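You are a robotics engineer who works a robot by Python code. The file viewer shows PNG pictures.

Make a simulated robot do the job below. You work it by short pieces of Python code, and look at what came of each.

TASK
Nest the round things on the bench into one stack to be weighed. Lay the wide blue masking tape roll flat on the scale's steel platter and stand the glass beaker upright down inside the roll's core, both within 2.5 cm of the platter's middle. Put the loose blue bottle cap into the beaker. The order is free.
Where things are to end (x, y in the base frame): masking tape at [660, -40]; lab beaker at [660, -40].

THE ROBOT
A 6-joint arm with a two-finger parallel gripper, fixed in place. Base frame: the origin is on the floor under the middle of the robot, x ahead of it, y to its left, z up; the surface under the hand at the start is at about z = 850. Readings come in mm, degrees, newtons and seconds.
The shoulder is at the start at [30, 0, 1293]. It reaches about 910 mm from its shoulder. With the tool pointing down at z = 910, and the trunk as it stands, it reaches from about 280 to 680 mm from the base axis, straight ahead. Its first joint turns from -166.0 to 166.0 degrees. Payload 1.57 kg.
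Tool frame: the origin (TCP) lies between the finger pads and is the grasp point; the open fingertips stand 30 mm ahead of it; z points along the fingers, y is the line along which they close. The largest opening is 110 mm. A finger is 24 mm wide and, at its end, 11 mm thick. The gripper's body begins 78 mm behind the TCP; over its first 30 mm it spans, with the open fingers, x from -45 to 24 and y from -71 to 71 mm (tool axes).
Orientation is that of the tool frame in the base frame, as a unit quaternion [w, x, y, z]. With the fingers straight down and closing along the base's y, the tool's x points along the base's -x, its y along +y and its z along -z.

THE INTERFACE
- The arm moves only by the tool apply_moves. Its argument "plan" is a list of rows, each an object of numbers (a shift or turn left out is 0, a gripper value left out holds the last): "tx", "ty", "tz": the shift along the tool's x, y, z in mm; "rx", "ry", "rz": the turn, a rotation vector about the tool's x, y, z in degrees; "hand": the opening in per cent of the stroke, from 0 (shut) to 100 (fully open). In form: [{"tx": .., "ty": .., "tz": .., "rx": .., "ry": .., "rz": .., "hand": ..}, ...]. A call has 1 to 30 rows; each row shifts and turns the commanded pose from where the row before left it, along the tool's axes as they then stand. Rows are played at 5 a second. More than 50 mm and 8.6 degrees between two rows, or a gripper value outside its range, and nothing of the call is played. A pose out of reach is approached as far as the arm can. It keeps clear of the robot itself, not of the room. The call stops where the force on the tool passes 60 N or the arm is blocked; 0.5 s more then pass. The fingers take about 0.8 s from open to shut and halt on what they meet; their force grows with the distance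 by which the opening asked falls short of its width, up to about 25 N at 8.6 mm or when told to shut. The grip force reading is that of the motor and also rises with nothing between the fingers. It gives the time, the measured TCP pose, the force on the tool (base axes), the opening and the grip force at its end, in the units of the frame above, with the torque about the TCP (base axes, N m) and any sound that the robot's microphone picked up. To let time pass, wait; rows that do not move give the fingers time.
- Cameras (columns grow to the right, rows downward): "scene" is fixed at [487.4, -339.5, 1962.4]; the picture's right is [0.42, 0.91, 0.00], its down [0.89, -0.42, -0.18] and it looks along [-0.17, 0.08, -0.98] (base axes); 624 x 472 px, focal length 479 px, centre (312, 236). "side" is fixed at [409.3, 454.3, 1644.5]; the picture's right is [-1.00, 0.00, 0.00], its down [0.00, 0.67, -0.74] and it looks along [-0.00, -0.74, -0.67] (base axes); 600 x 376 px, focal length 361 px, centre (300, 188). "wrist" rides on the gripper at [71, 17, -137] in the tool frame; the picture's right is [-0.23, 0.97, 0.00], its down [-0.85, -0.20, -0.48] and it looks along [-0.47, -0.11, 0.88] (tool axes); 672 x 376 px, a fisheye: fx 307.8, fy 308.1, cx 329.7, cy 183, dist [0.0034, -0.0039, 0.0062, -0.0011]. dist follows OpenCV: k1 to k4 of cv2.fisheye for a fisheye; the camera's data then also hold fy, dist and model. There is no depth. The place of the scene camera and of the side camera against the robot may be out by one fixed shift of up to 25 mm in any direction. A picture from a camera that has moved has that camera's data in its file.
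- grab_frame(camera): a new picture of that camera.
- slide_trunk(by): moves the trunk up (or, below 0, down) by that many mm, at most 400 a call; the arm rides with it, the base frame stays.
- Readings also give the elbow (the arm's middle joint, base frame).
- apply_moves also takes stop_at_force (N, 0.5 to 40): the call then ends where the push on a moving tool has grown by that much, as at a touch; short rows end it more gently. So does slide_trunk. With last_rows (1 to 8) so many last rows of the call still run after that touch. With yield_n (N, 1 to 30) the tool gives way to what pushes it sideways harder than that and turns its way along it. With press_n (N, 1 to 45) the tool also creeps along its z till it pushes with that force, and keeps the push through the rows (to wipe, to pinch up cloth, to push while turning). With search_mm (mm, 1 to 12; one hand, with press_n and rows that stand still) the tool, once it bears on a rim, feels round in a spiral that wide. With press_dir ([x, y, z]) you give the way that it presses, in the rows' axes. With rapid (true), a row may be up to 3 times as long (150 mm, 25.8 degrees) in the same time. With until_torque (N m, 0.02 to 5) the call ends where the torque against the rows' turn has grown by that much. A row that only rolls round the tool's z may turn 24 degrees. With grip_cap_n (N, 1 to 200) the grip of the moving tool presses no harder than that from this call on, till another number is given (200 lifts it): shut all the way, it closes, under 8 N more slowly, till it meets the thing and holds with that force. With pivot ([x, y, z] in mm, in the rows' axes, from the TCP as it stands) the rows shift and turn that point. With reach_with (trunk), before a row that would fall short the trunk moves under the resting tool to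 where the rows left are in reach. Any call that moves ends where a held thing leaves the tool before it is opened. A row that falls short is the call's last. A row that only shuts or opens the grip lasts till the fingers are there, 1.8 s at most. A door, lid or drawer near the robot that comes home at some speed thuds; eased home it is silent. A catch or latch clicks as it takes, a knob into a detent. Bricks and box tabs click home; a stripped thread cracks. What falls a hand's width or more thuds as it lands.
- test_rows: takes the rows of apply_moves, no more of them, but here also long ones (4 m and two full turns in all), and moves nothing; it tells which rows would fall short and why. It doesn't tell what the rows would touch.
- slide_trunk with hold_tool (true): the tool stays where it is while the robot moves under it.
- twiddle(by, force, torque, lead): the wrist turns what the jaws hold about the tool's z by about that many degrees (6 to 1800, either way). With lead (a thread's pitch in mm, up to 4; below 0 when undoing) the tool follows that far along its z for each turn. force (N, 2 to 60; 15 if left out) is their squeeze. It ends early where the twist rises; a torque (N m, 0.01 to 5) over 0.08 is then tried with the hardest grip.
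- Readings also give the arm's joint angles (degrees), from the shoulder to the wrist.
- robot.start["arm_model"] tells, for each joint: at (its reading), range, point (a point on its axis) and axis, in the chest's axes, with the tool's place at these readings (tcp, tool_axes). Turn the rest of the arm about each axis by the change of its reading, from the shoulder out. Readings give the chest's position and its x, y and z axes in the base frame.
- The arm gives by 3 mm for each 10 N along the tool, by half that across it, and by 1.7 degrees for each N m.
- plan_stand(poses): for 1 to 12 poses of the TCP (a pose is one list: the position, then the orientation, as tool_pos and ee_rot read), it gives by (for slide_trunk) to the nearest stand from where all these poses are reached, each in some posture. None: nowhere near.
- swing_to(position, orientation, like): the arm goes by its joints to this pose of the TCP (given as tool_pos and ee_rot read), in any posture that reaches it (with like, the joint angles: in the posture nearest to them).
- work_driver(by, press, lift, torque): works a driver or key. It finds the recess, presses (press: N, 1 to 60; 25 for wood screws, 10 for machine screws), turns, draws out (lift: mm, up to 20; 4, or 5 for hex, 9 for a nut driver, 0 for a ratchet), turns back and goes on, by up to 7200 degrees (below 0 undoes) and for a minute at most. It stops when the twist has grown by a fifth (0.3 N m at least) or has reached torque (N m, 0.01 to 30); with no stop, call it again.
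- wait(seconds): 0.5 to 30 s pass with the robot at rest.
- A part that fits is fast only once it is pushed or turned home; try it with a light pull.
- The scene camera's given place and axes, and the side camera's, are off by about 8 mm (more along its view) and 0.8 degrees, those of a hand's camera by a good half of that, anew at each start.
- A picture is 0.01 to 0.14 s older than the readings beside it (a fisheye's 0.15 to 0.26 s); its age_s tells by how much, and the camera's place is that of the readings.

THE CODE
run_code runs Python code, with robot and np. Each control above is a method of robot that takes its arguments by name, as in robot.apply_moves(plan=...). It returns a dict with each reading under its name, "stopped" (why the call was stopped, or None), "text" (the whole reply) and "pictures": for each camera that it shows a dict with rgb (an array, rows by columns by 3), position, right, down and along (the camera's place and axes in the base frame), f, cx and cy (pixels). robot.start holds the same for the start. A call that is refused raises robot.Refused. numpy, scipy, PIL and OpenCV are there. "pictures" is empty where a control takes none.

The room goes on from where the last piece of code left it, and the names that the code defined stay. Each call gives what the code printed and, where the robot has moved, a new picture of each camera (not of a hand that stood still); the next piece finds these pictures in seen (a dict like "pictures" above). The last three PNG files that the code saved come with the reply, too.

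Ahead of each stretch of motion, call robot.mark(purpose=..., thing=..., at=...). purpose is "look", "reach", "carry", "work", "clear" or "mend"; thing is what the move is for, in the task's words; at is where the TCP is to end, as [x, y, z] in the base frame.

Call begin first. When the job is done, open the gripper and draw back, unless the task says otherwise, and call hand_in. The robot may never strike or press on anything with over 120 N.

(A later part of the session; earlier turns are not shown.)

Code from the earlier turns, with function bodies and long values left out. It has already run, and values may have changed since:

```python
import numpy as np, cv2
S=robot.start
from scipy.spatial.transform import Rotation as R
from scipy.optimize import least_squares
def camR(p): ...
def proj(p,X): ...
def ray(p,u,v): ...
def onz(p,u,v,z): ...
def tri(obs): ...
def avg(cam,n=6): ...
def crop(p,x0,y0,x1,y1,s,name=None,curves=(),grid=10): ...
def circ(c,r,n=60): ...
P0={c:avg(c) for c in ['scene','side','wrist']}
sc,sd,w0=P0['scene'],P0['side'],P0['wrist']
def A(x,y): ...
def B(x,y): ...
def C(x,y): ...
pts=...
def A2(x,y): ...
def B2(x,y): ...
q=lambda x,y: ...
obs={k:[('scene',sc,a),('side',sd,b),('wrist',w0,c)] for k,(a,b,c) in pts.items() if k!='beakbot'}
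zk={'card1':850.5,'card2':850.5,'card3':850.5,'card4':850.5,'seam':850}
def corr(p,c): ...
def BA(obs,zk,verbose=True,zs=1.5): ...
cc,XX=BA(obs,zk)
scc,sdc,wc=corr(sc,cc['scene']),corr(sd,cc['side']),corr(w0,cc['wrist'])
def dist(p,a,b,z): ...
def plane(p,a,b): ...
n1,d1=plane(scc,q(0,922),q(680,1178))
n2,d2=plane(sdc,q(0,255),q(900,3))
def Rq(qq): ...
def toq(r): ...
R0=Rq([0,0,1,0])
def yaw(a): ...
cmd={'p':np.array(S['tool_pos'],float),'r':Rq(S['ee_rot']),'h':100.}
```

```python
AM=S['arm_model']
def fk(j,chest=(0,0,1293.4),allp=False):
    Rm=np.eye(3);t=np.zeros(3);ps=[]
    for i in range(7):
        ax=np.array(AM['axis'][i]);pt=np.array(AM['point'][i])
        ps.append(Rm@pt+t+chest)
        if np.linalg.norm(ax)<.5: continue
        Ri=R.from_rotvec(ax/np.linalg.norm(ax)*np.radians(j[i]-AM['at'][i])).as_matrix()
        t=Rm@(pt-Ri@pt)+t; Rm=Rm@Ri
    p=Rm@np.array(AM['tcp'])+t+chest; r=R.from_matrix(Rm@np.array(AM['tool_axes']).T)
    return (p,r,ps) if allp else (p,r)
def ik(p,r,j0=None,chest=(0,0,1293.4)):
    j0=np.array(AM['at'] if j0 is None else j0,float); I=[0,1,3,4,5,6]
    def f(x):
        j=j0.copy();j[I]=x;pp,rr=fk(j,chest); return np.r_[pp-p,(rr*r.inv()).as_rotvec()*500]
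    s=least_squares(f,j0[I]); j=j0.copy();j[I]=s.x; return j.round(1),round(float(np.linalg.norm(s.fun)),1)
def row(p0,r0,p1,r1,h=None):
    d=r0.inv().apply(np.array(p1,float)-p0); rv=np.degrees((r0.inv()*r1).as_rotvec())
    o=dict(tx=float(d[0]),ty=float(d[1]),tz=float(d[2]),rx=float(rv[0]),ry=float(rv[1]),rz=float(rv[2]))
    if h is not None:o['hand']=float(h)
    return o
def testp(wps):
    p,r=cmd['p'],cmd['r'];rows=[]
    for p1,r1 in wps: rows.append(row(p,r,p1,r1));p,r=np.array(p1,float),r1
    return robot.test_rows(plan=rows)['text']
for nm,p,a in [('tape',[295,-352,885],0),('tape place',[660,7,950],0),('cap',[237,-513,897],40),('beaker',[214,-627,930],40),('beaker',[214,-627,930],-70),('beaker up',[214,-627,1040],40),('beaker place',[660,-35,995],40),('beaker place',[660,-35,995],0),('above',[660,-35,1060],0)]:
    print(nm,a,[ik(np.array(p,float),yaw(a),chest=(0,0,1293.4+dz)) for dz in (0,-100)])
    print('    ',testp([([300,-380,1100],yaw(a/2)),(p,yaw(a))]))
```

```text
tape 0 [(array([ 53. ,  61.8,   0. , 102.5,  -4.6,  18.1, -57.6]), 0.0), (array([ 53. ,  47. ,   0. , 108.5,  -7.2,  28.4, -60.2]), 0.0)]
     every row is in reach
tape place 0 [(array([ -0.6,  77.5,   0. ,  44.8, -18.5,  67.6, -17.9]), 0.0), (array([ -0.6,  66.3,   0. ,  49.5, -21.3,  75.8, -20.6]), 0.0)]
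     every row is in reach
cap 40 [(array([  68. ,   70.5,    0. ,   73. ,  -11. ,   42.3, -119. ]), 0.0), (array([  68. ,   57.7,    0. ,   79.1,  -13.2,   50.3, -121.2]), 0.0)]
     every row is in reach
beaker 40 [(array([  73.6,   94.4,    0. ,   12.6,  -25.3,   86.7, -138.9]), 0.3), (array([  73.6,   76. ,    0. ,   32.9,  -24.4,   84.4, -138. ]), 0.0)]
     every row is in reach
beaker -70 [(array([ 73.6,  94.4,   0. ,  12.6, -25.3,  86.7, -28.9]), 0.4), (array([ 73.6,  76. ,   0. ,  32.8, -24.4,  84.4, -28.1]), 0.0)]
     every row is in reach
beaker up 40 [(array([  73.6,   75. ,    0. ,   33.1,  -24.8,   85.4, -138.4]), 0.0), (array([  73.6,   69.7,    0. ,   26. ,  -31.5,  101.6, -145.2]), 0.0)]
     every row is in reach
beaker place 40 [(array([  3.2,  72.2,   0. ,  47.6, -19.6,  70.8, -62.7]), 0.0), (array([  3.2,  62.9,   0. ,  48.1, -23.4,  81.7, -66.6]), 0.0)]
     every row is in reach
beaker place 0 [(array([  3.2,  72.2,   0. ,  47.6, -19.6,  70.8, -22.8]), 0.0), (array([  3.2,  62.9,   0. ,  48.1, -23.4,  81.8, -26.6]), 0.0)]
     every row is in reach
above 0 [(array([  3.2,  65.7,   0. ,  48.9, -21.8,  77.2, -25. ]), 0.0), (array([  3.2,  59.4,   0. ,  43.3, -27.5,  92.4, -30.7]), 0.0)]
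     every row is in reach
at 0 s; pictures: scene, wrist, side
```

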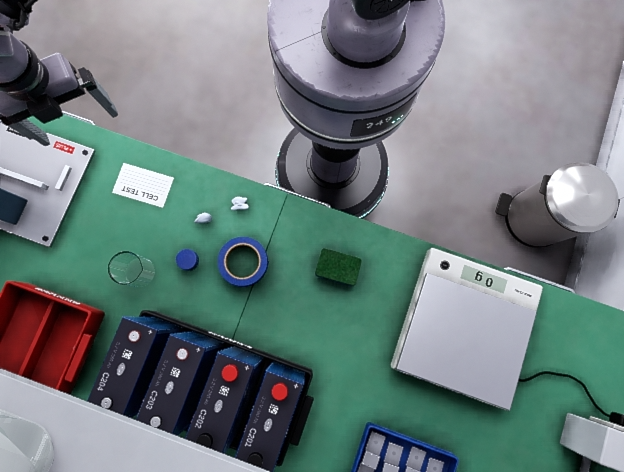

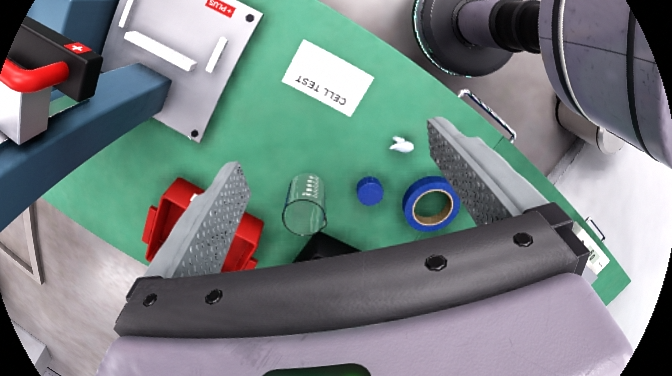

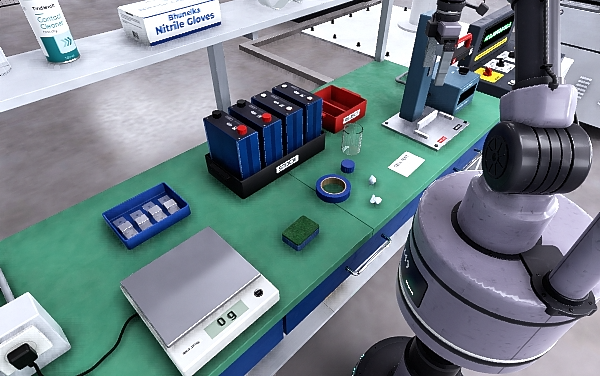

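```python
print('tester head',tri([(sdc,*q(1138,153)),(wc,*q(192,121))]))
print('wad1',tri([(scc,*A(835,222)),(sdc,*B(727,695)),(wc,*C(1075,175))])[0],'wad2',tri([(scc,*A(1118,108)),(sdc,*B(757,897))])[0])
from scipy.interpolate import BSpline
from scipy.spatial.transform import Slerp
st={'r':S}
def cur(): return np.array(st['r']['tool_pos'],float),Rq(st['r']['ee_rot'])
def mkrows(ctrl,r1=None,h=None,step=42,hs=(0,.7),rs=(0,1),n=None):
    p0,r0=cur(); r1=r0 if r1 is None else r1
    P=np.array([p0]+[list(c) for c in ctrl],float); k=min(2,len(P)-1)
    kn=np.r_[[0]*k,np.linspace(0,1,len(P)-k+1),[1]*k]; Q=BSpline(kn,P,k)(np.linspace(0,1,600))
    L=np.r_[0,np.cumsum(np.linalg.norm(np.diff(Q,axis=0),axis=1))]
    ang=np.degrees((r0.inv()*r1).magnitude()); sl=Slerp([0,1],R.concatenate([r0,r1]))
    N=n or 2
    while True:
        i=np.arange(N)+.5; v=np.minimum(1,np.minimum(i+.25,N-i+.1)/3.); s=np.cumsum(v)/v.sum()
        m=v.max()/v.sum()
        if m*L[-1]<=step and m*ang/(rs[1]-rs[0])<=8: break
        N+=1
    rows=[];pp,rp=p0,r0;h0=cmd['h'];path=[]
    for a in s:
        p=np.array([np.interp(a*L[-1],L,Q[:,d]) for d in range(3)]); r=sl(float(np.clip((a-rs[0])/(rs[1]-rs[0]),0,1)))
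        hh=None if h is None else (h if a>=hs[0] else None)
        rows.append(row(pp,rp,p,r,hh));pp,rp=p,r;path.append(p)
    return rows,np.array(path)
def show(r):
    st['r']=r; print(r['text'])
def go(ctrl,r1=None,h=None,step=42,hs=(0,.7),rs=(0,1),n=None,extra=(),**kw):
    rows,path=mkrows(ctrl,r1,h,step,hs,rs,n)
    r=robot.apply_moves(plan=rows+list(extra),**kw)
    if h is not None: cmd['h']=h
    show(r); return r
rows,path=mkrows([[280,-360,1080],[295,-352,960]],yaw(0),45); print(path.round())
```

```text
tester head (array([-111.5572465 , -708.62328714, 1154.26112579]), [array([-0.1, -0. ]), array([ 0.1, -0.4])])
wad1 [ 162.49848962 -439.43036584  867.27707275] wad2 [ 164.96776525 -350.97694799  861.23342475]
[[  24. -531. 1210.]
 [  42. -519. 1200.]
 [  71. -499. 1184.]
 [ 103. -479. 1166.]
 [ 134. -458. 1147.]
 [ 164. -438. 1126.]
 [ 194. -418. 1104.]
 [ 222. -399. 1079.]
 [ 249. -382. 1052.]
 [ 272. -366. 1021.]
 [ 288. -356.  989.]
 [ 294. -353.  968.]
 [ 295. -352.  960.]]
at 0 s; pictures: none, as the robot has not moved
```

```python
robot.mark(purpose='reach',thing='masking tape roll',at=[295,-352,945])
show(robot.slide_trunk(by=-110))
if not st['r']['stopped']:
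    go([[290,-355,1060],[295,-352,945]],yaw(0),48)
```

```text
time: 1.9
tool_pos: [15.3, -537.0, 1104.0]
ee_rot: [0.0, -0.001, 1.0, 0.0]
force: [0.8, -0.5, 0.1]
ft_torque: [0.01, -0.03, 0.04]
grip_width: 110.1
gripper_force: 0.1
joint angles: [91.6, 36.0, 0.0, 77.4, -22.2, 78.6, -114.0]
elbow: [23.4, -230.2, 1438.9]
trunk travel left (down, up): [-177.0, 413.0]
chest position: [-0.0, -0.9, 1183.7]
chest axes: [[1.0, 0.0, 0.0], [0.0, 1.0, 0.0001], [0.0, -0.0001, 1.0]]
time: 4.8
tool_pos: [294.8, -351.1, 945.2]
ee_rot: [-0.001, 0.0, 1.0, 0.0]
force: [0.2, 0.4, -0.5]
ft_torque: [-0.01, -0.01, 0.01]
grip_width: 52.7
gripper_force: 0.0
joint angles: [52.9, 37.3, 0.0, 109.8, -9.9, 38.1, -62.5]
elbow: [172.1, -189.1, 1433.0]
joints allow a turn about the tool's z of: [230.0, -110.0]
trunk travel left (down, up): [-177.0, 413.0]
chest position: [0.1, -0.9, 1183.6]
chest axes: [[1.0, 0.0, -0.0001], [0.0, 1.0, 0.0001], [0.0001, -0.0001, 1.0]]
at 5 s; pictures: scene, wrist, side
```

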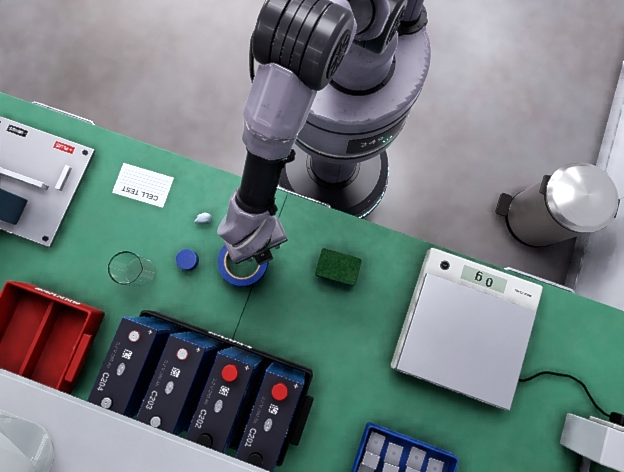

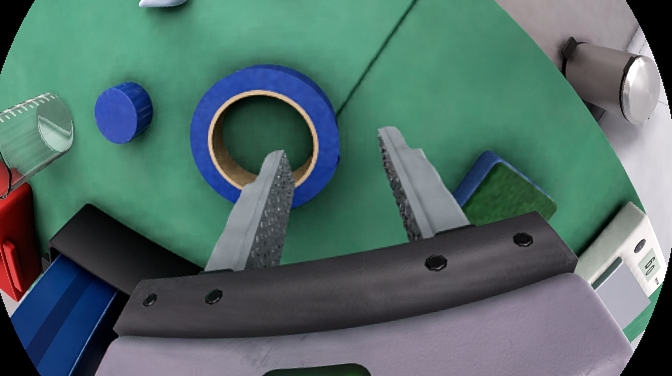

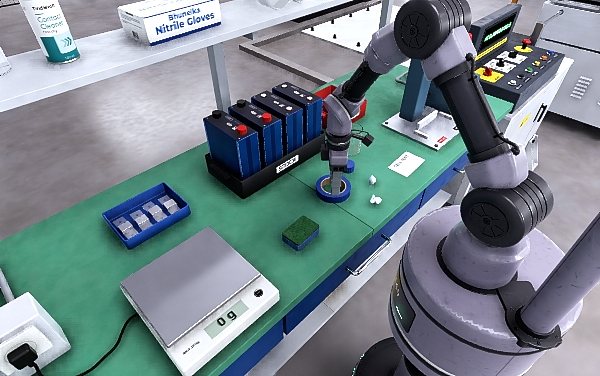

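```python
w1=avg('wrist'); pose1=cur()
T=XX['tape']
cur_=[circ(T,56),circ(T,37.5),circ([T[0],T[1],850],37.5),circ(XX['cap'],23),circ([*XX['cap'][:2],850],23),circ([*XX['beakrim'][:2],850],33)]
crop(w1,170,50,450,250,5,'a.png',cur_)
crop(w1,0,60,170,210,8,'b.png',cur_)
crop(w0,180,100,500,260,5,'c.png')
```

```text
at 5 s; pictures: a.png, b.png, c.png
```

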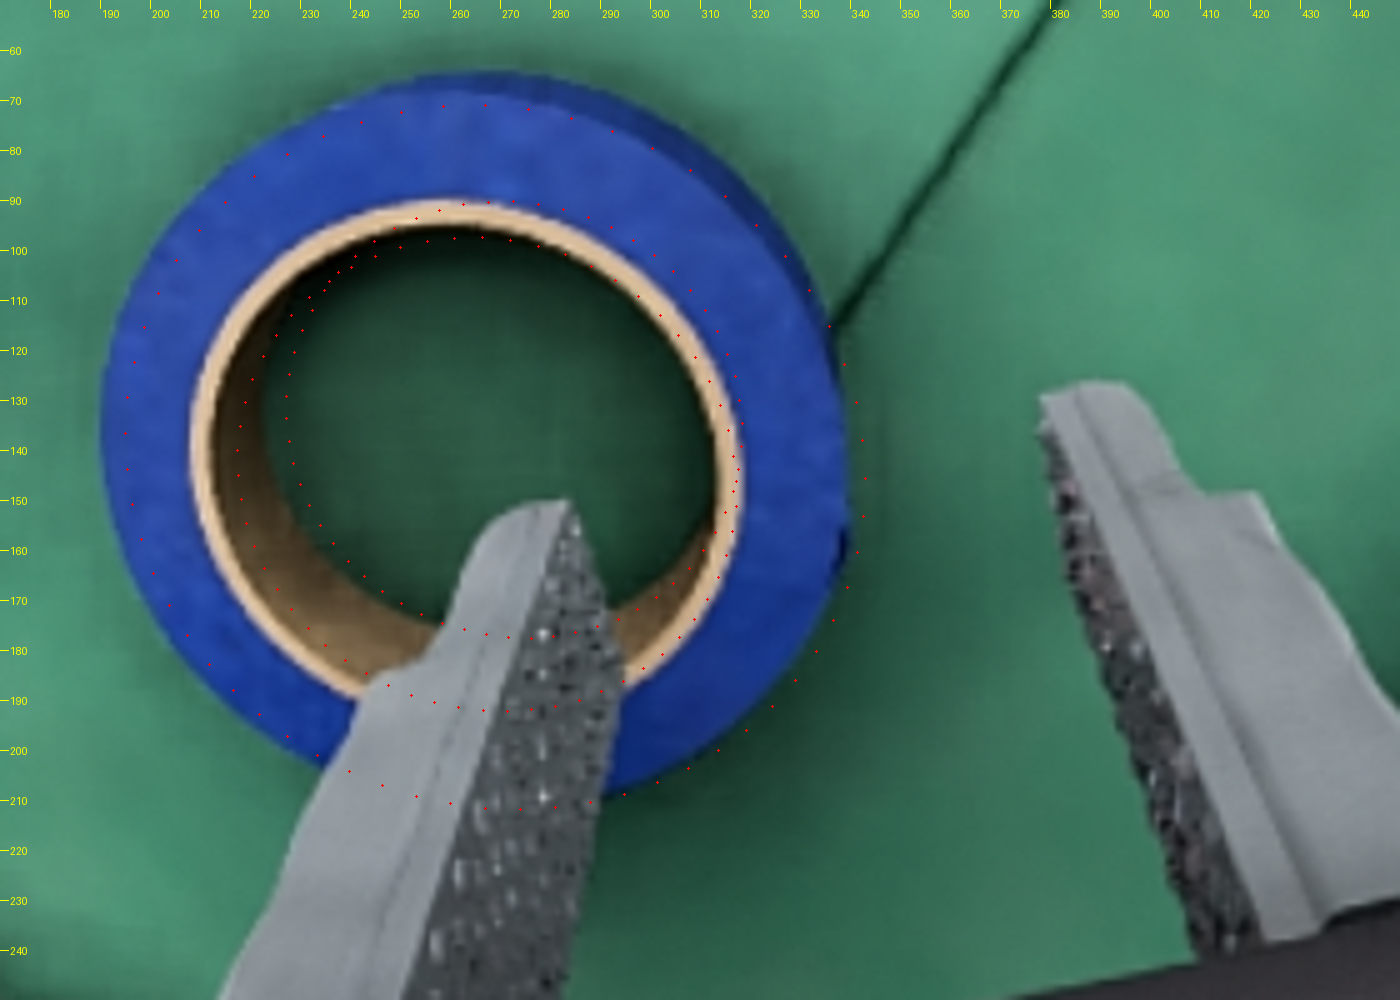

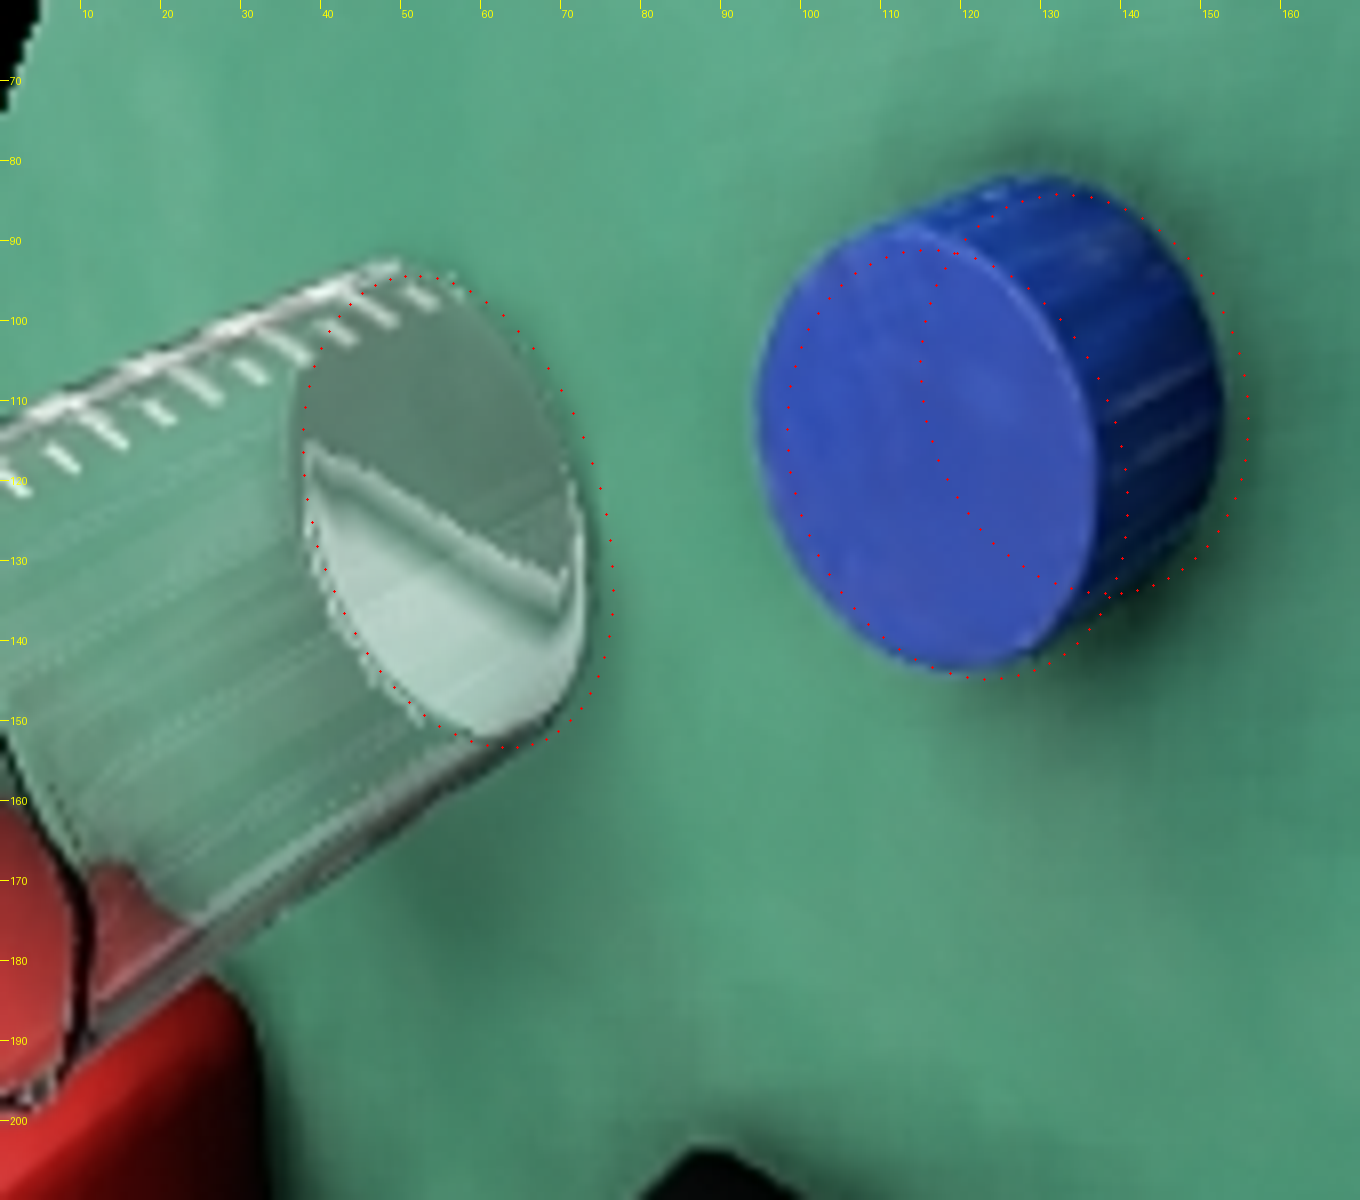

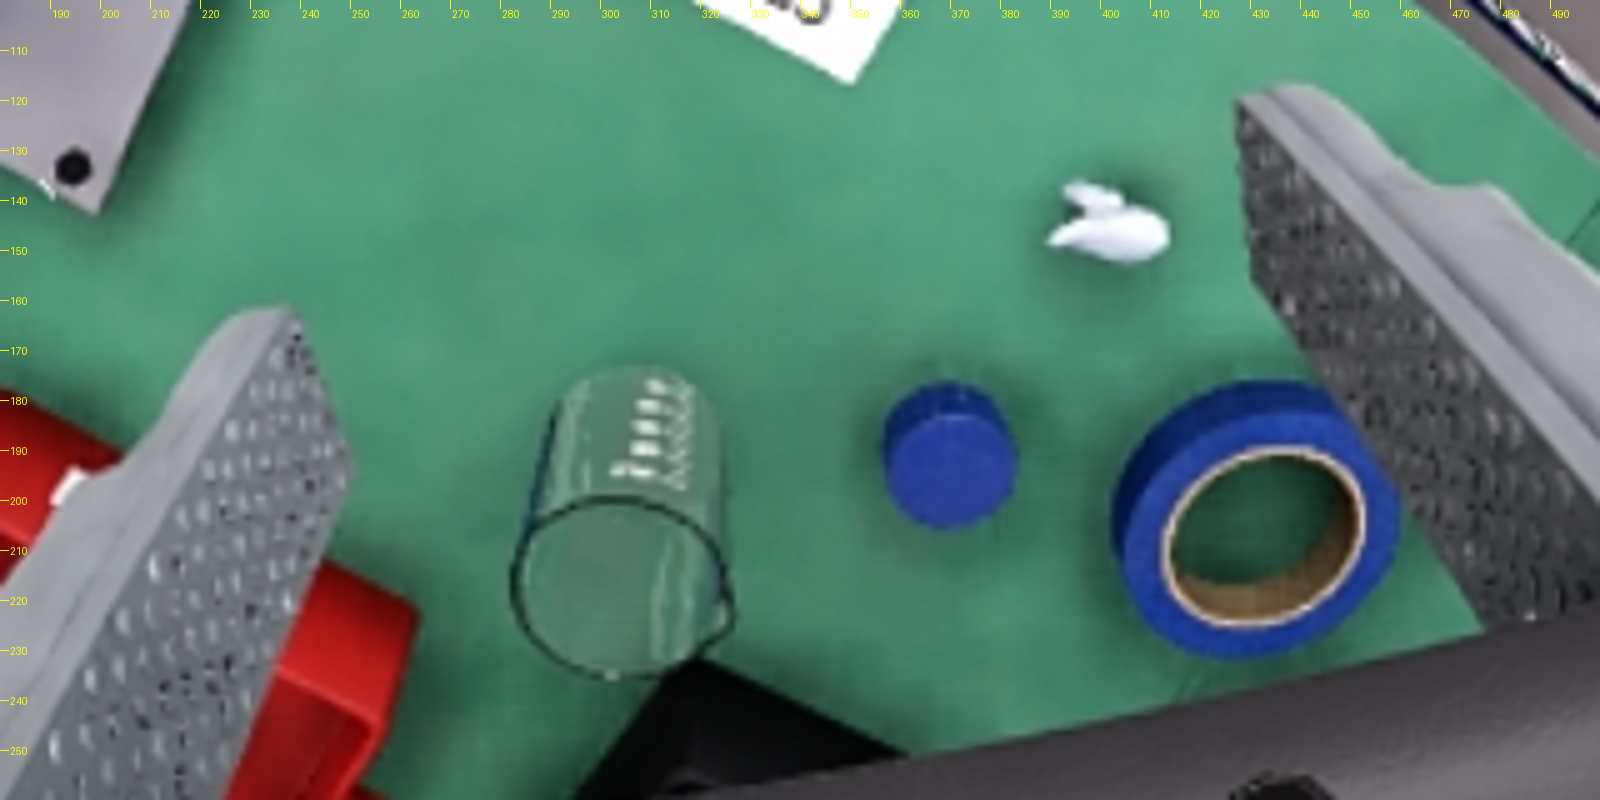

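```python
from scipy.ndimage import map_coordinates, gaussian_filter
def edges(p,c,r,feat,sign=0,w=4,n=72,thr=6,keep=None):
    # edge points near the projected circle; sign: +1 feature rises outward; 'dark' ridge
    F=gaussian_filter(feat(p['rgb'].astype(float)),.6); U=proj(p,circ(c,r,n)); Tn=np.roll(U,-1,0)-np.roll(U,1,0); Nn=np.c_[Tn[:,1],-Tn[:,0]]; Nn/=np.linalg.norm(Nn,axis=1)[:,None]
    if np.sum((U-U.mean(0))*Nn)<0: Nn=-Nn
    s=np.arange(-w,w+.01,.1); out=[]
    for u,nn in zip(U,Nn):
        if keep is not None and not keep(*u): continue
        if not(3<u[0]<F.shape[1]-3 and 3<u[1]<F.shape[0]-3): continue
        Pp=u+s[:,None]*nn; g=lambda Q:map_coordinates(F,[Q[:,1]-.5,Q[:,0]-.5],order=1,mode='nearest')
        if sign=='dark': G=(g(Pp+1.5*nn)+g(Pp-1.5*nn))/2-(g(Pp+.3*nn)+g(Pp-.3*nn))/2
        else:
            G=g(Pp+.7*nn)-g(Pp-.7*nn); G=np.abs(G) if sign==0 else G*sign
        i=np.argmax(G)
        if G[i]>thr and 0<i<len(s)-1: out.append(Pp[i])
    return np.array(out)
red=lambda I:I[...,0]; bg=lambda I:I[...,2]-I[...,1]; lum=lambda I:I.mean(2); blu=lambda I:I[...,2]; grn=lambda I:I[...,1]
T1=T+[-2,-3.3,0]; C1=XX['cap']+[-2,-3.3,0]
nf=lambda u,v: not(225<u<300 and v>170)
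CE=[] # (circle name, camera name, picture, points)
CE.append(('tin','wrist',w1,edges(w1,T1,38,red,1,keep=nf,thr=20)))
CE.append(('tcore','wrist',w1,edges(w1,T1,41.5,red,-1,keep=nf,thr=20)))
CE.append(('tout','wrist',w1,edges(w1,T1,56.5,bg,-1,keep=lambda u,v:(u<228 and v>80) or (u>300 and v>170),thr=10)))
CE.append(('tinb','wrist',w1,edges(w1,[*T1[:2],850],38,lambda I:I[...,0]-I[...,1],1,keep=lambda u,v:u<255 and v>125,thr=3)))
CE.append(('ctop','wrist',w1,np.r_[edges(w1,C1,23.3,bg,-1,keep=lambda u,v:u<108 or (v>138 and u<128),thr=10),edges(w1,C1,23.3,blu,-1,w=3,keep=lambda u,v:u>124 and v<135,thr=10)]))
CE.append(('cbot','wrist',w1,edges(w1,[*C1[:2],850],23.3,grn,1,keep=lambda u,v:u>132 and v<128,thr=5)))
CE.append(('brim','wrist',w0,edges(w0,XX['beakrim'],35,lum,'dark',w=3,keep=lambda u,v:not(u>310 and v>212),thr=5)))
CE.append(('brim','scene',sc,edges(scc,XX['beakrim'],35,lum,'dark',w=3,keep=lambda u,v:not(u>136 and 260<v<277),thr=5)))
for nm,p,pc in [('wrist',w0,wc),('scene',sc,scc),('side',sd,sdc)]:
    CE.append(('tmid',nm,p,edges(pc,T,39.7,lambda I:-I[...,0],'dark',w=2.5,n=36,thr=10)))
b8=lambda x,y:(x/8,60+y/8)
CE.append(('bbot','wrist',w1,np.array([b8(289,430),b8(300,530),b8(345,640),b8(420,722),b8(500,740),b8(575,660),b8(586,570),b8(560,440),b8(510,345),b8(460,290)])))
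CE.append(('brim','wrist',w1,np.array([b8(2,740),b8(30,800)])))
print([(c[0],len(c[3])) for c in CE])
a5=lambda x,y:(170+x/5,50+y/5); c5=lambda x,y:(180+x/5,100+y/5)
pose0=(np.array(S['tool_pos']),Rq(S['ee_rot']))
FT=[(w1,pose1,1,-52.7/2,a5(570,499),.6),(w1,pose1,-1,-52.7/2,a5(624,668),1.5),(w1,pose1,1,52.7/2,a5(1038,396),.6),(w1,pose1,-1,52.7/2,a5(1064,570),2.5),
    (w0,pose0,1,-55,c5(290,306),.6),(w0,pose0,-1,-55,c5(357,470),1),(w0,pose0,1,55,c5(1234,100),.6),(w0,pose0,-1,55,c5(1251,275),1)]
obs2={k:list(v) for k,v in obs.items() if k not in('tape','beakrim','cap')}
PO=[('cap',n,p,uv) for n,p,uv in obs['cap']]
par=dict(tx=T1[0],ty=T1[1],th=25,tri=38,trc=41.5,tro=56.5,cx=C1[0],cy=C1[1],ch=25,cr=23.3,bx=212,by=-630,bh=92,brr=35,brb=33,z0=850,fa=10,fz=30)
pri=dict(z0=(850,3),fa=(10,3),fz=(30,.7))
CIR={'tin':lambda d:(d['tx'],d['ty'],d['z0']+d['th'],d['tri']),'tcore':lambda d:(d['tx'],d['ty'],d['z0']+d['th'],d['trc']),'tmid':lambda d:(d['tx'],d['ty'],d['z0']+d['th'],(d['trc']+d['tri'])/2),
 'tout':lambda d:(d['tx'],d['ty'],d['z0']+d['th'],d['tro']),'tinb':lambda d:(d['tx'],d['ty'],d['z0'],d['tri']),'ctop':lambda d:(d['cx'],d['cy'],d['z0']+d['ch'],d['cr']),'cbot':lambda d:(d['cx'],d['cy'],d['z0'],d['cr']),
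 'brim':lambda d:(d['bx'],d['by'],d['z0']+d['bh'],d['brr']),'bbot':lambda d:(d['bx'],d['by'],d['z0']+1,d['brb'])}
CIR['cap']=CIR['ctop']
def rays(p,U):
    U=np.atleast_2d(U)
    if p.get('model')=='fisheye':
        x=(U[:,0]-p['cx'])/p['f'];y=(U[:,1]-p['cy'])/p['fy'];td=np.hypot(x,y);k=p['dist'];th=td
        for i in range(5): th=td/(1+k[0]*th**2+k[1]*th**4+k[2]*th**6+k[3]*th**8)
        d=np.c_[x/td*np.sin(th),y/td*np.sin(th),np.cos(th)]
    else: d=np.c_[(U[:,0]-p['cx'])/p['f'],(U[:,1]-p['cy'])/p['f'],np.ones(len(U))]
    return d@camR(p)
def cres(p,U,c):
    D=rays(p,U); X=p['position']+D*((c[2]-p['position'][2])/D[:,2])[:,None]; a=np.arctan2(X[:,1]-c[1],X[:,0]-c[0])
    f=lambda a:proj(p,np.c_[c[0]+c[3]*np.cos(a),c[1]+c[3]*np.sin(a),np.full(len(a),c[2])])
    u0=f(a);t=f(a+.01)-u0;t/=np.linalg.norm(t,axis=1)[:,None]; e=U-u0; return e[:,0]*t[:,1]-e[:,1]*t[:,0]
def BA2():
    global cc,scc,sdc
    ks=list(obs2); pk=list(par); idx={'scene':0,'side':6,'wrist':12}; o=18+len(pk)
    def f(x,rep=False):
        r=[]; d=dict(zip(pk,x[18:o])); cache={}
        def cp(n,p):
            if id(p) not in cache: cache[id(p)]=corr(p,x[idx[n]:idx[n]+6])
            return cache[id(p)]
        for n,(s1,s2) in {'scene':(13,.6),'side':(13,.6),'wrist':(3,.35)}.items():
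            c=x[idx[n]:idx[n]+6]; r+=list(c[:3]/s1)+list(c[3:]/s2)
        for k,(m,s) in pri.items(): r.append((d[k]-m)/s)
        for i,k in enumerate(ks):
            X=x[o+3*i:o+3+3*i]
            for n,p,uv in obs2[k]: r+=list((proj(cp(n,p),X)[0]-uv)/0.5)
            if k in zk: r.append((X[2]-zk[k]+850-d['z0'])/0.5)
        for k,n,p,uv in PO: r+=list((proj(cp(n,p),CIR[k](d)[:3])[0]-uv)/.5)
        for k,n,p,U in CE:
            e=cres(cp(n,p),U,CIR[k](d)); r+=list(e/(.4*max(1,len(U)/8)**.5))
            if rep: print(k,n,len(U),e.mean().round(2),e.std().round(2),end=' | ')
        for p,(tp,tr),sx,y,uv,s in FT:
            e=proj(cp('wrist',p),tp+tr.apply([sx*d['fa'],y,d['fz']]))[0]-uv; r+=list(e/s)
            if rep: print(e.round(1),end='')
        return np.array(r)
    x0=np.r_[cc['scene'],cc['side'],cc['wrist'],[par[k] for k in pk],np.ravel([XX[k] for k in ks])]
    s=least_squares(f,x0,loss='soft_l1',f_scale=2,max_nfev=25); sg=np.sqrt(np.diag(np.linalg.pinv(s.jac.T@s.jac)))
    f(s.x,True);print()
    cc={n:s.x[i:i+6] for n,i in idx.items()}
    for n in cc: print(n,cc[n].round(2),sg[idx[n]:idx[n]+6].round(2))
    for i,k in enumerate(pk): par[k]=s.x[18+i]; print('%s=%.1f(%.1f)'%(k,par[k],sg[18+i]),end=' ')
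    for i,k in enumerate(ks): XX[k]=s.x[o+3*i:o+3+3*i]
    print('\nplatter',np.mean([XX['pl%d'%i] for i in range(1,5)],0))
    scc,sdc=corr(sc,cc['scene']),corr(sd,cc['side'])
BA2()
crop(w1,570,190,672,320,8,'a.png',[np.array([XX[k] for k in('btn','pl1','d1','d4')])])
```

```text
[('tin', 52), ('tcore', 54), ('tout', 33), ('tinb', 17), ('ctop', 58), ('cbot', 26), ('brim', 53), ('brim', 60), ('tmid', 36), ('tmid', 36), ('tmid', 36), ('bbot', 10), ('brim', 2)]
tin wrist 52 0.01 0.18 | tcore wrist 54 -0.01 0.21 | tout wrist 33 -0.0 0.18 | tinb wrist 17 -0.03 0.14 | ctop wrist 58 0.05 0.21 | cbot wrist 26 -0.06 0.36 | brim wrist 53 -0.21 0.38 | brim scene 60 0.21 0.22 | tmid wrist 36 0.04 0.13 | tmid scene 36 -0.04 0.1 | tmid side 36 0.08 0.17 | bbot wrist 10 0.01 0.29 | brim wrist 2 -0.0 0.22 | [ 0.1 -0.3][ 0.3 -0.3][-0.1 -0.5][1.2 0.5][0.4 0.4][-0.5 -0.7][-0.4  0.3][0.1 0.8]
scene [  3.5  -11.86  10.19  -0.53   0.76   0.26] [5.09 5.55 3.02 0.29 0.27 0.16]
side [ 1.25 -1.54  0.78 -0.35  0.21 -0.04] [4.75 6.41 4.27 0.33 0.24 0.25]
wrist [-1.36 -0.69  7.64  0.22 -0.3   0.12] [0.28 0.54 0.91 0.11 0.07 0.14]
tx=293.6(0.4) ty=-404.4(0.3) th=25.1(0.4) tri=38.0(0.1) trc=41.2(0.1) tro=56.0(0.2) cx=235.3(0.6) cy=-517.6(0.5) ch=25.3(0.4) cr=23.4(0.2) bx=212.7(0.8) by=-629.7(0.6) bh=94.4(0.4) brr=34.6(0.2) brb=32.4(0.3) z0=845.4(1.1) fa=11.0(0.2) fz=29.5(0.7) 
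platter [660.78128093 -35.36422031 910.90279999]
at 5 s; pictures: a.png
```

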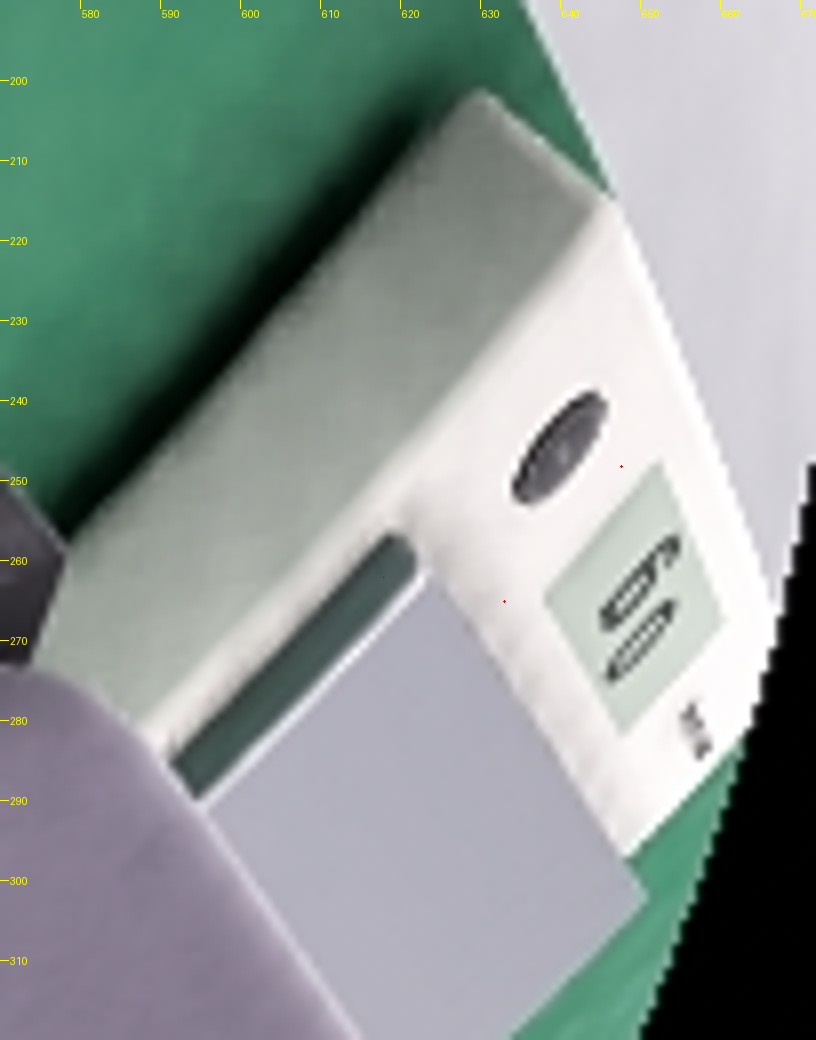

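```python
e8=lambda x,y:(570+x/8,190+y/8)
for k,uv in [('pl1',e8(427,575)),('pl2',e8(649,897)),('d1',e8(658,461)),('d2',e8(727,620)),('d3',e8(623,737)),('d4',e8(543,599)),('btn',e8(563,451))]:
    obs2[k].append(('wrist',w1,uv))
BA2()
for i in range(1,5): print(XX['pl%d'%i].round(1))
```

```text
tin wrist 52 0.0 0.17 | tcore wrist 54 -0.01 0.21 | tout wrist 33 -0.0 0.18 | tinb wrist 17 -0.01 0.14 | ctop wrist 58 0.05 0.21 | cbot wrist 26 -0.06 0.36 | brim wrist 53 -0.22 0.38 | brim scene 60 0.22 0.21 | tmid wrist 36 0.04 0.12 | tmid scene 36 -0.02 0.09 | tmid side 36 0.04 0.17 | bbot wrist 10 0.01 0.29 | brim wrist 2 -0.01 0.22 | [ 0.1 -0.3][ 0.3 -0.3][-0.1 -0.5][1.2 0.4][0.4 0.5][-0.5 -0.7][-0.4  0.3][0.1 0.7]
scene [  6.87 -11.8   12.45  -0.54   0.57   0.32] [4.47 5.03 2.45 0.27 0.23 0.12]
side [ 2.41  4.49 -0.   -0.08  0.15 -0.11] [4.09 5.3  3.87 0.28 0.21 0.24]
wrist [-1.4  -0.61  7.62  0.25 -0.29  0.16] [0.27 0.54 0.91 0.11 0.06 0.14]
tx=293.6(0.4) ty=-404.4(0.3) th=25.1(0.4) tri=38.0(0.1) trc=41.2(0.1) tro=56.1(0.2) cx=235.2(0.6) cy=-517.5(0.5) ch=25.3(0.4) cr=23.4(0.2) bx=212.6(0.8) by=-629.6(0.6) bh=94.4(0.4) brr=34.6(0.2) brb=32.4(0.3) z0=845.3(1.1) fa=11.0(0.2) fz=29.5(0.7) 
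platter [660.81586026 -35.26984811 906.6514964 ]
[497.7 -46.9 906.9]
[671.6 127.9 908. ]
[825.3 -23.2 905.2]
[ 648.7 -198.8  906.5]
at 5 s; pictures: none, as the robot has not moved
```

```python
robot.mark(purpose='reach',thing='masking tape roll',at=[293.6,-358.2,881])
go([[293.6,-358.2,925],[293.6,-358.2,881]],yaw(0),36,step=20,extra=[{'hand':0}])
w2=avg('wrist',3); pose2=cur()
```

```text
time: 7.0
tool_pos: [295.1, -357.7, 880.9]
ee_rot: [0.0, 0.0, 1.0, 0.0]
force: [-1.3, 1.3, -0.4]
ft_torque: [0.03, -0.04, 0.0]
grip_width: 18.2
gripper_force: 25.4
joint angles: [53.5, 46.5, 0.0, 107.6, -7.6, 30.0, -61.1]
elbow: [194.3, -219.1, 1391.7]
joints allow a turn about the tool's z of: [230.0, -110.0]
trunk travel left (down, up): [-177.0, 413.0]
chest position: [-0.0, -0.8, 1183.6]
chest axes: [[1.0, 0.0, 0.0], [0.0, 1.0, 0.0], [0.0, 0.0, 1.0]]
at 7 s; pictures: scene, wrist, side
```

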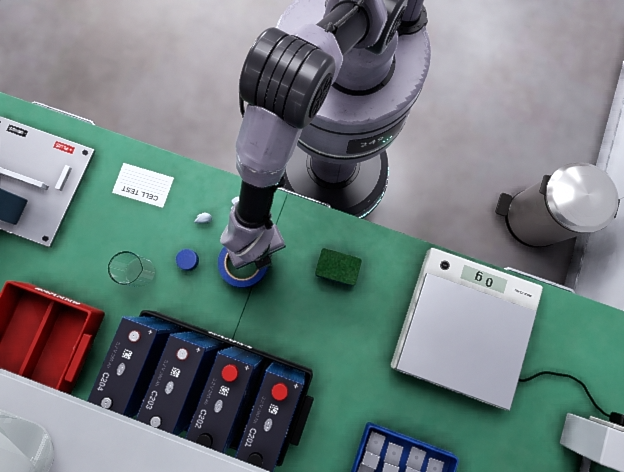

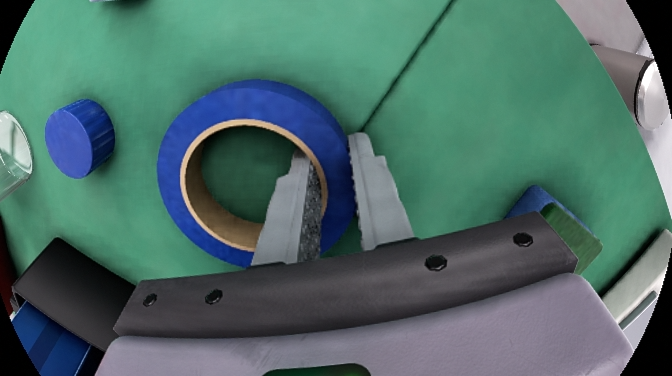

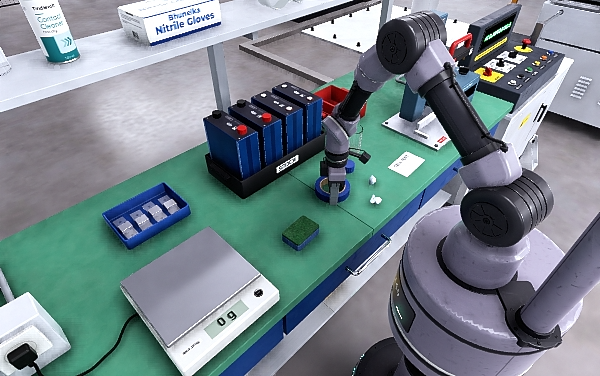

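```python
cmd['h']=0
robot.mark(purpose='carry',thing='masking tape roll',at=[660.5,8.7,942])
go([[295,-358,985],[480,-175,1005],[660.5,8.7,1005],[660.5,8.7,953]],yaw(0),step=40)
w3=avg('wrist',3); pose3=cur()
def fitc(p,sets,c0):
    # sets: (points, radius); level circle, free centre
    s=least_squares(lambda c:np.concatenate([cres(p,U,[*c,r]) for U,r in sets]),c0,loss='soft_l1',f_scale=.5); return s.x,s.fun.std().round(2)
for w,(tp,tr) in [(w2,pose2),(w3,pose3)]:
    p=corr(w,cc['wrist']); c0=tp+[0,-46.2,-10.5]; k=lambda u,v: not(245<u<330 and v>150)
    c,e=fitc(p,[(edges(p,c0,38,red,1,w=5,keep=k,thr=20),38),(edges(p,c0,41.2,red,-1,w=5,keep=k,thr=20),41.2),(edges(p,c0,56.1,bg,-1,w=5,keep=lambda u,v:u<240 and v>150,thr=10),56.1)],c0)
    print(c.round(1),(c-tp).round(1),e)
```

```text
time: 11.1
tool_pos: [661.1, 7.4, 953.7]
ee_rot: [0.001, 0.0, 1.0, 0.001]
force: [-0.8, 0.3, -0.8]
ft_torque: [0.09, 0.05, 0.0]
grip_width: 18.2
gripper_force: 25.3
joint angles: [-0.7, 65.0, 0.0, 49.7, -21.5, 76.8, -20.9]
elbow: [357.0, 1.3, 1294.2]
joints allow a turn about the tool's z of: [190.0, -150.0]
trunk travel left (down, up): [-177.0, 413.0]
chest position: [-0.0, -0.8, 1183.6]
chest axes: [[1.0, 0.0, 0.0], [0.0, 1.0, 0.0], [0.0, 0.0, 1.0]]
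[ 295.7 -404.6  872.7] [  0.6 -46.9  -8.2] 0.2
[661.8 -38.7 943.4] [  0.7 -46.1 -10.3] 0.18
at 11 s; pictures: scene, wrist, side
```

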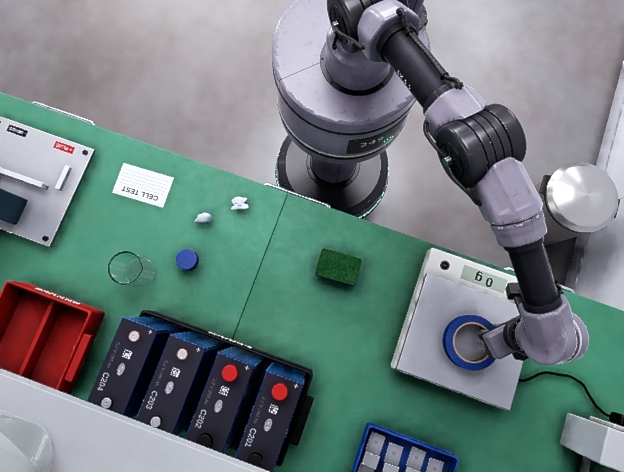

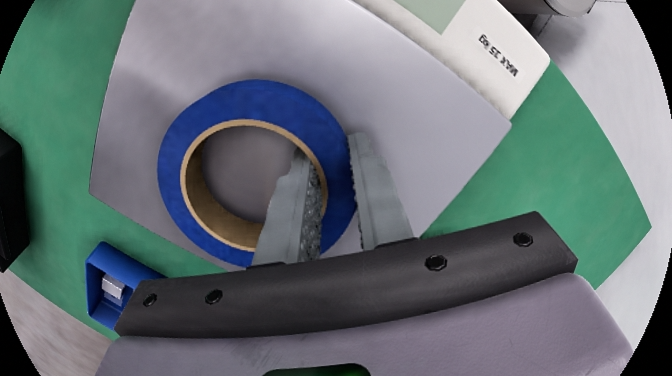

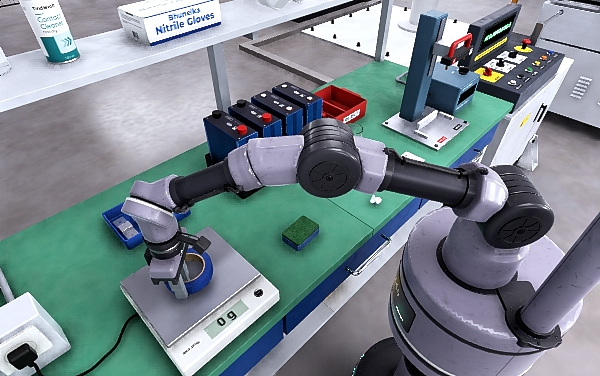

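```python
p=corr(w3,cc['wrist']); a=onz(p,89.5,192,906.6); b=onz(p,511,125.5,906.6); print(a.round(1),b.round(1),((a+b)/2).round(1))
robot.mark(purpose='carry',thing='masking tape roll',at=[660.5,8.5,942])
show(robot.apply_moves(plan=[{'tx':.4,'ty':.5,'tz':4},{'tx':.4,'ty':.5,'tz':3},{'tz':2},{'tz':1.5},{'tz':1.5},{'tz':1.5},{'tz':1.5},{'tz':1.5}],stop_at_force=3))
```

```text
[ 646.5 -197.9  906.6] [670.3 126.7 906.6] [658.4 -35.6 906.6]
time: 12.9
tool_pos: [658.7, 9.3, 943.3]
ee_rot: [0.001, 0.0, 1.0, 0.0]
force: [0.0, -0.1, 0.1]
ft_torque: [-0.01, 0.06, 0.0]
grip_width: 18.2
gripper_force: 24.7
joint angles: [-0.8, 65.6, 0.0, 50.5, -21.0, 75.2, -20.2]
elbow: [357.4, 5.8, 1293.5]
joints allow a turn about the tool's z of: [190.0, -150.0]
trunk travel left (down, up): [-177.0, 413.0]
chest position: [-0.0, -0.8, 1183.6]
chest axes: [[1.0, 0.0, 0.0], [0.0, 1.0, 0.0], [0.0, 0.0, 1.0]]
stopped in row 7: the force on the tool changed by as much as was asked; the commanded pose now lies on the row's line, as far along as the tool got
at 13 s; pictures: scene, wrist, side
```

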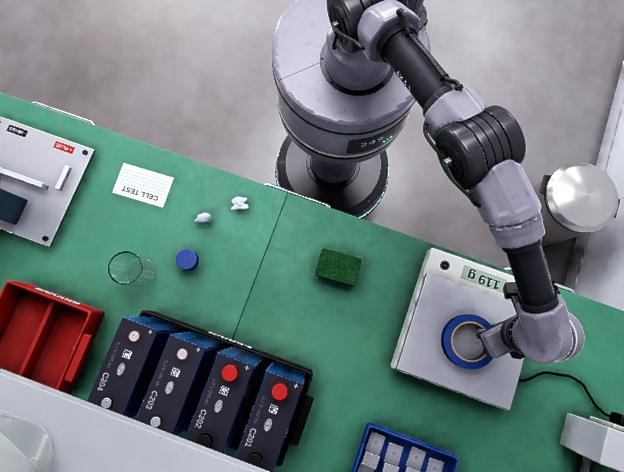

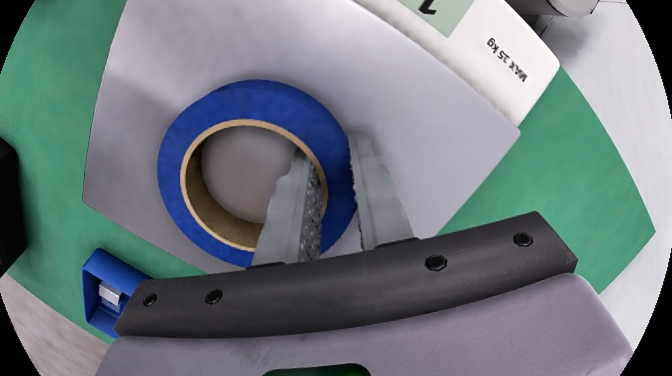

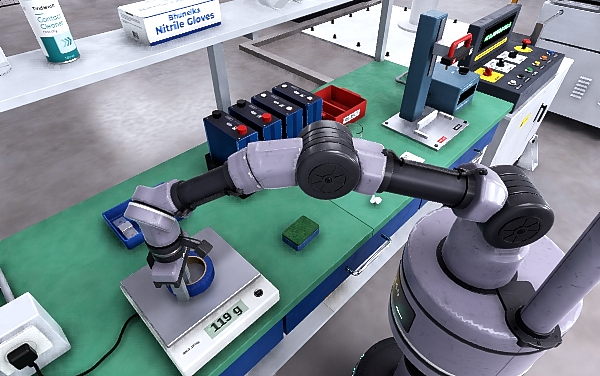

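```python
w4=avg('wrist',3); pose4=cur()
p0,r0=cur()
robot.mark(purpose='clear',thing='masking tape roll',at=[float(v) for v in p0])
show(robot.apply_moves(plan=[{'hand':36}])); cmd['h']=36
robot.mark(purpose='reach',thing='blue bottle cap',at=[235.2,-517.5,930])
go([[p0[0],p0[1],1030],[450,-235,1020],[235.2,-517.5,1005],[235.2,-517.5,930]],yaw(40),60,step=46,hs=(.3,1),rs=(.12,.88))
w5=avg('wrist'); pose5=cur()
d=par; cs=[circ(CIR[k](d)[:3],CIR[k](d)[3]) for k in('ctop','cbot','brim','bbot')]
crop(corr(w5,cc['wrist']),20,0,460,260,3,'a.png',cs,grid=20)
```

```text
time: 13.7
tool_pos: [658.7, 9.3, 943.3]
ee_rot: [0.001, 0.0, 1.0, 0.001]
force: [-0.3, 0.0, 0.2]
mean force: [0.23, -0.02, 0.14]
ft_torque: [-0.02, 0.01, -0.01]
grip_width: 39.3
gripper_force: 0.0
joint angles: [-0.8, 65.6, 0.0, 50.5, -21.0, 75.2, -20.3]
elbow: [357.4, 5.8, 1293.5]
joints allow a turn about the tool's z of: [190.0, -150.0]
trunk travel left (down, up): [-177.0, 413.0]
chest position: [-0.0, -0.8, 1183.6]
chest axes: [[1.0, 0.0, 0.0], [0.0, 1.0, 0.0], [0.0, 0.0, 1.0]]
time: 18.1
tool_pos: [235.2, -517.5, 930.0]
ee_rot: [0.001, -0.34, 0.94, -0.001]
force: [-0.9, -0.2, -0.4]
ft_torque: [-0.02, 0.01, -0.02]
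grip_width: 66.1
gripper_force: 0.0
joint angles: [68.4, 53.4, 0.0, 78.7, -14.7, 55.9, -123.2]
elbow: [138.8, -277.2, 1358.9]
joints allow a turn about the tool's z of: [290.0, -50.0]
trunk travel left (down, up): [-177.0, 413.0]
chest position: [0.1, -0.8, 1183.6]
chest axes: [[1.0, 0.0, -0.0001], [0.0, 1.0, 0.0], [0.0001, 0.0, 1.0]]
at 18 s; pictures: scene, wrist, side, a.png
```

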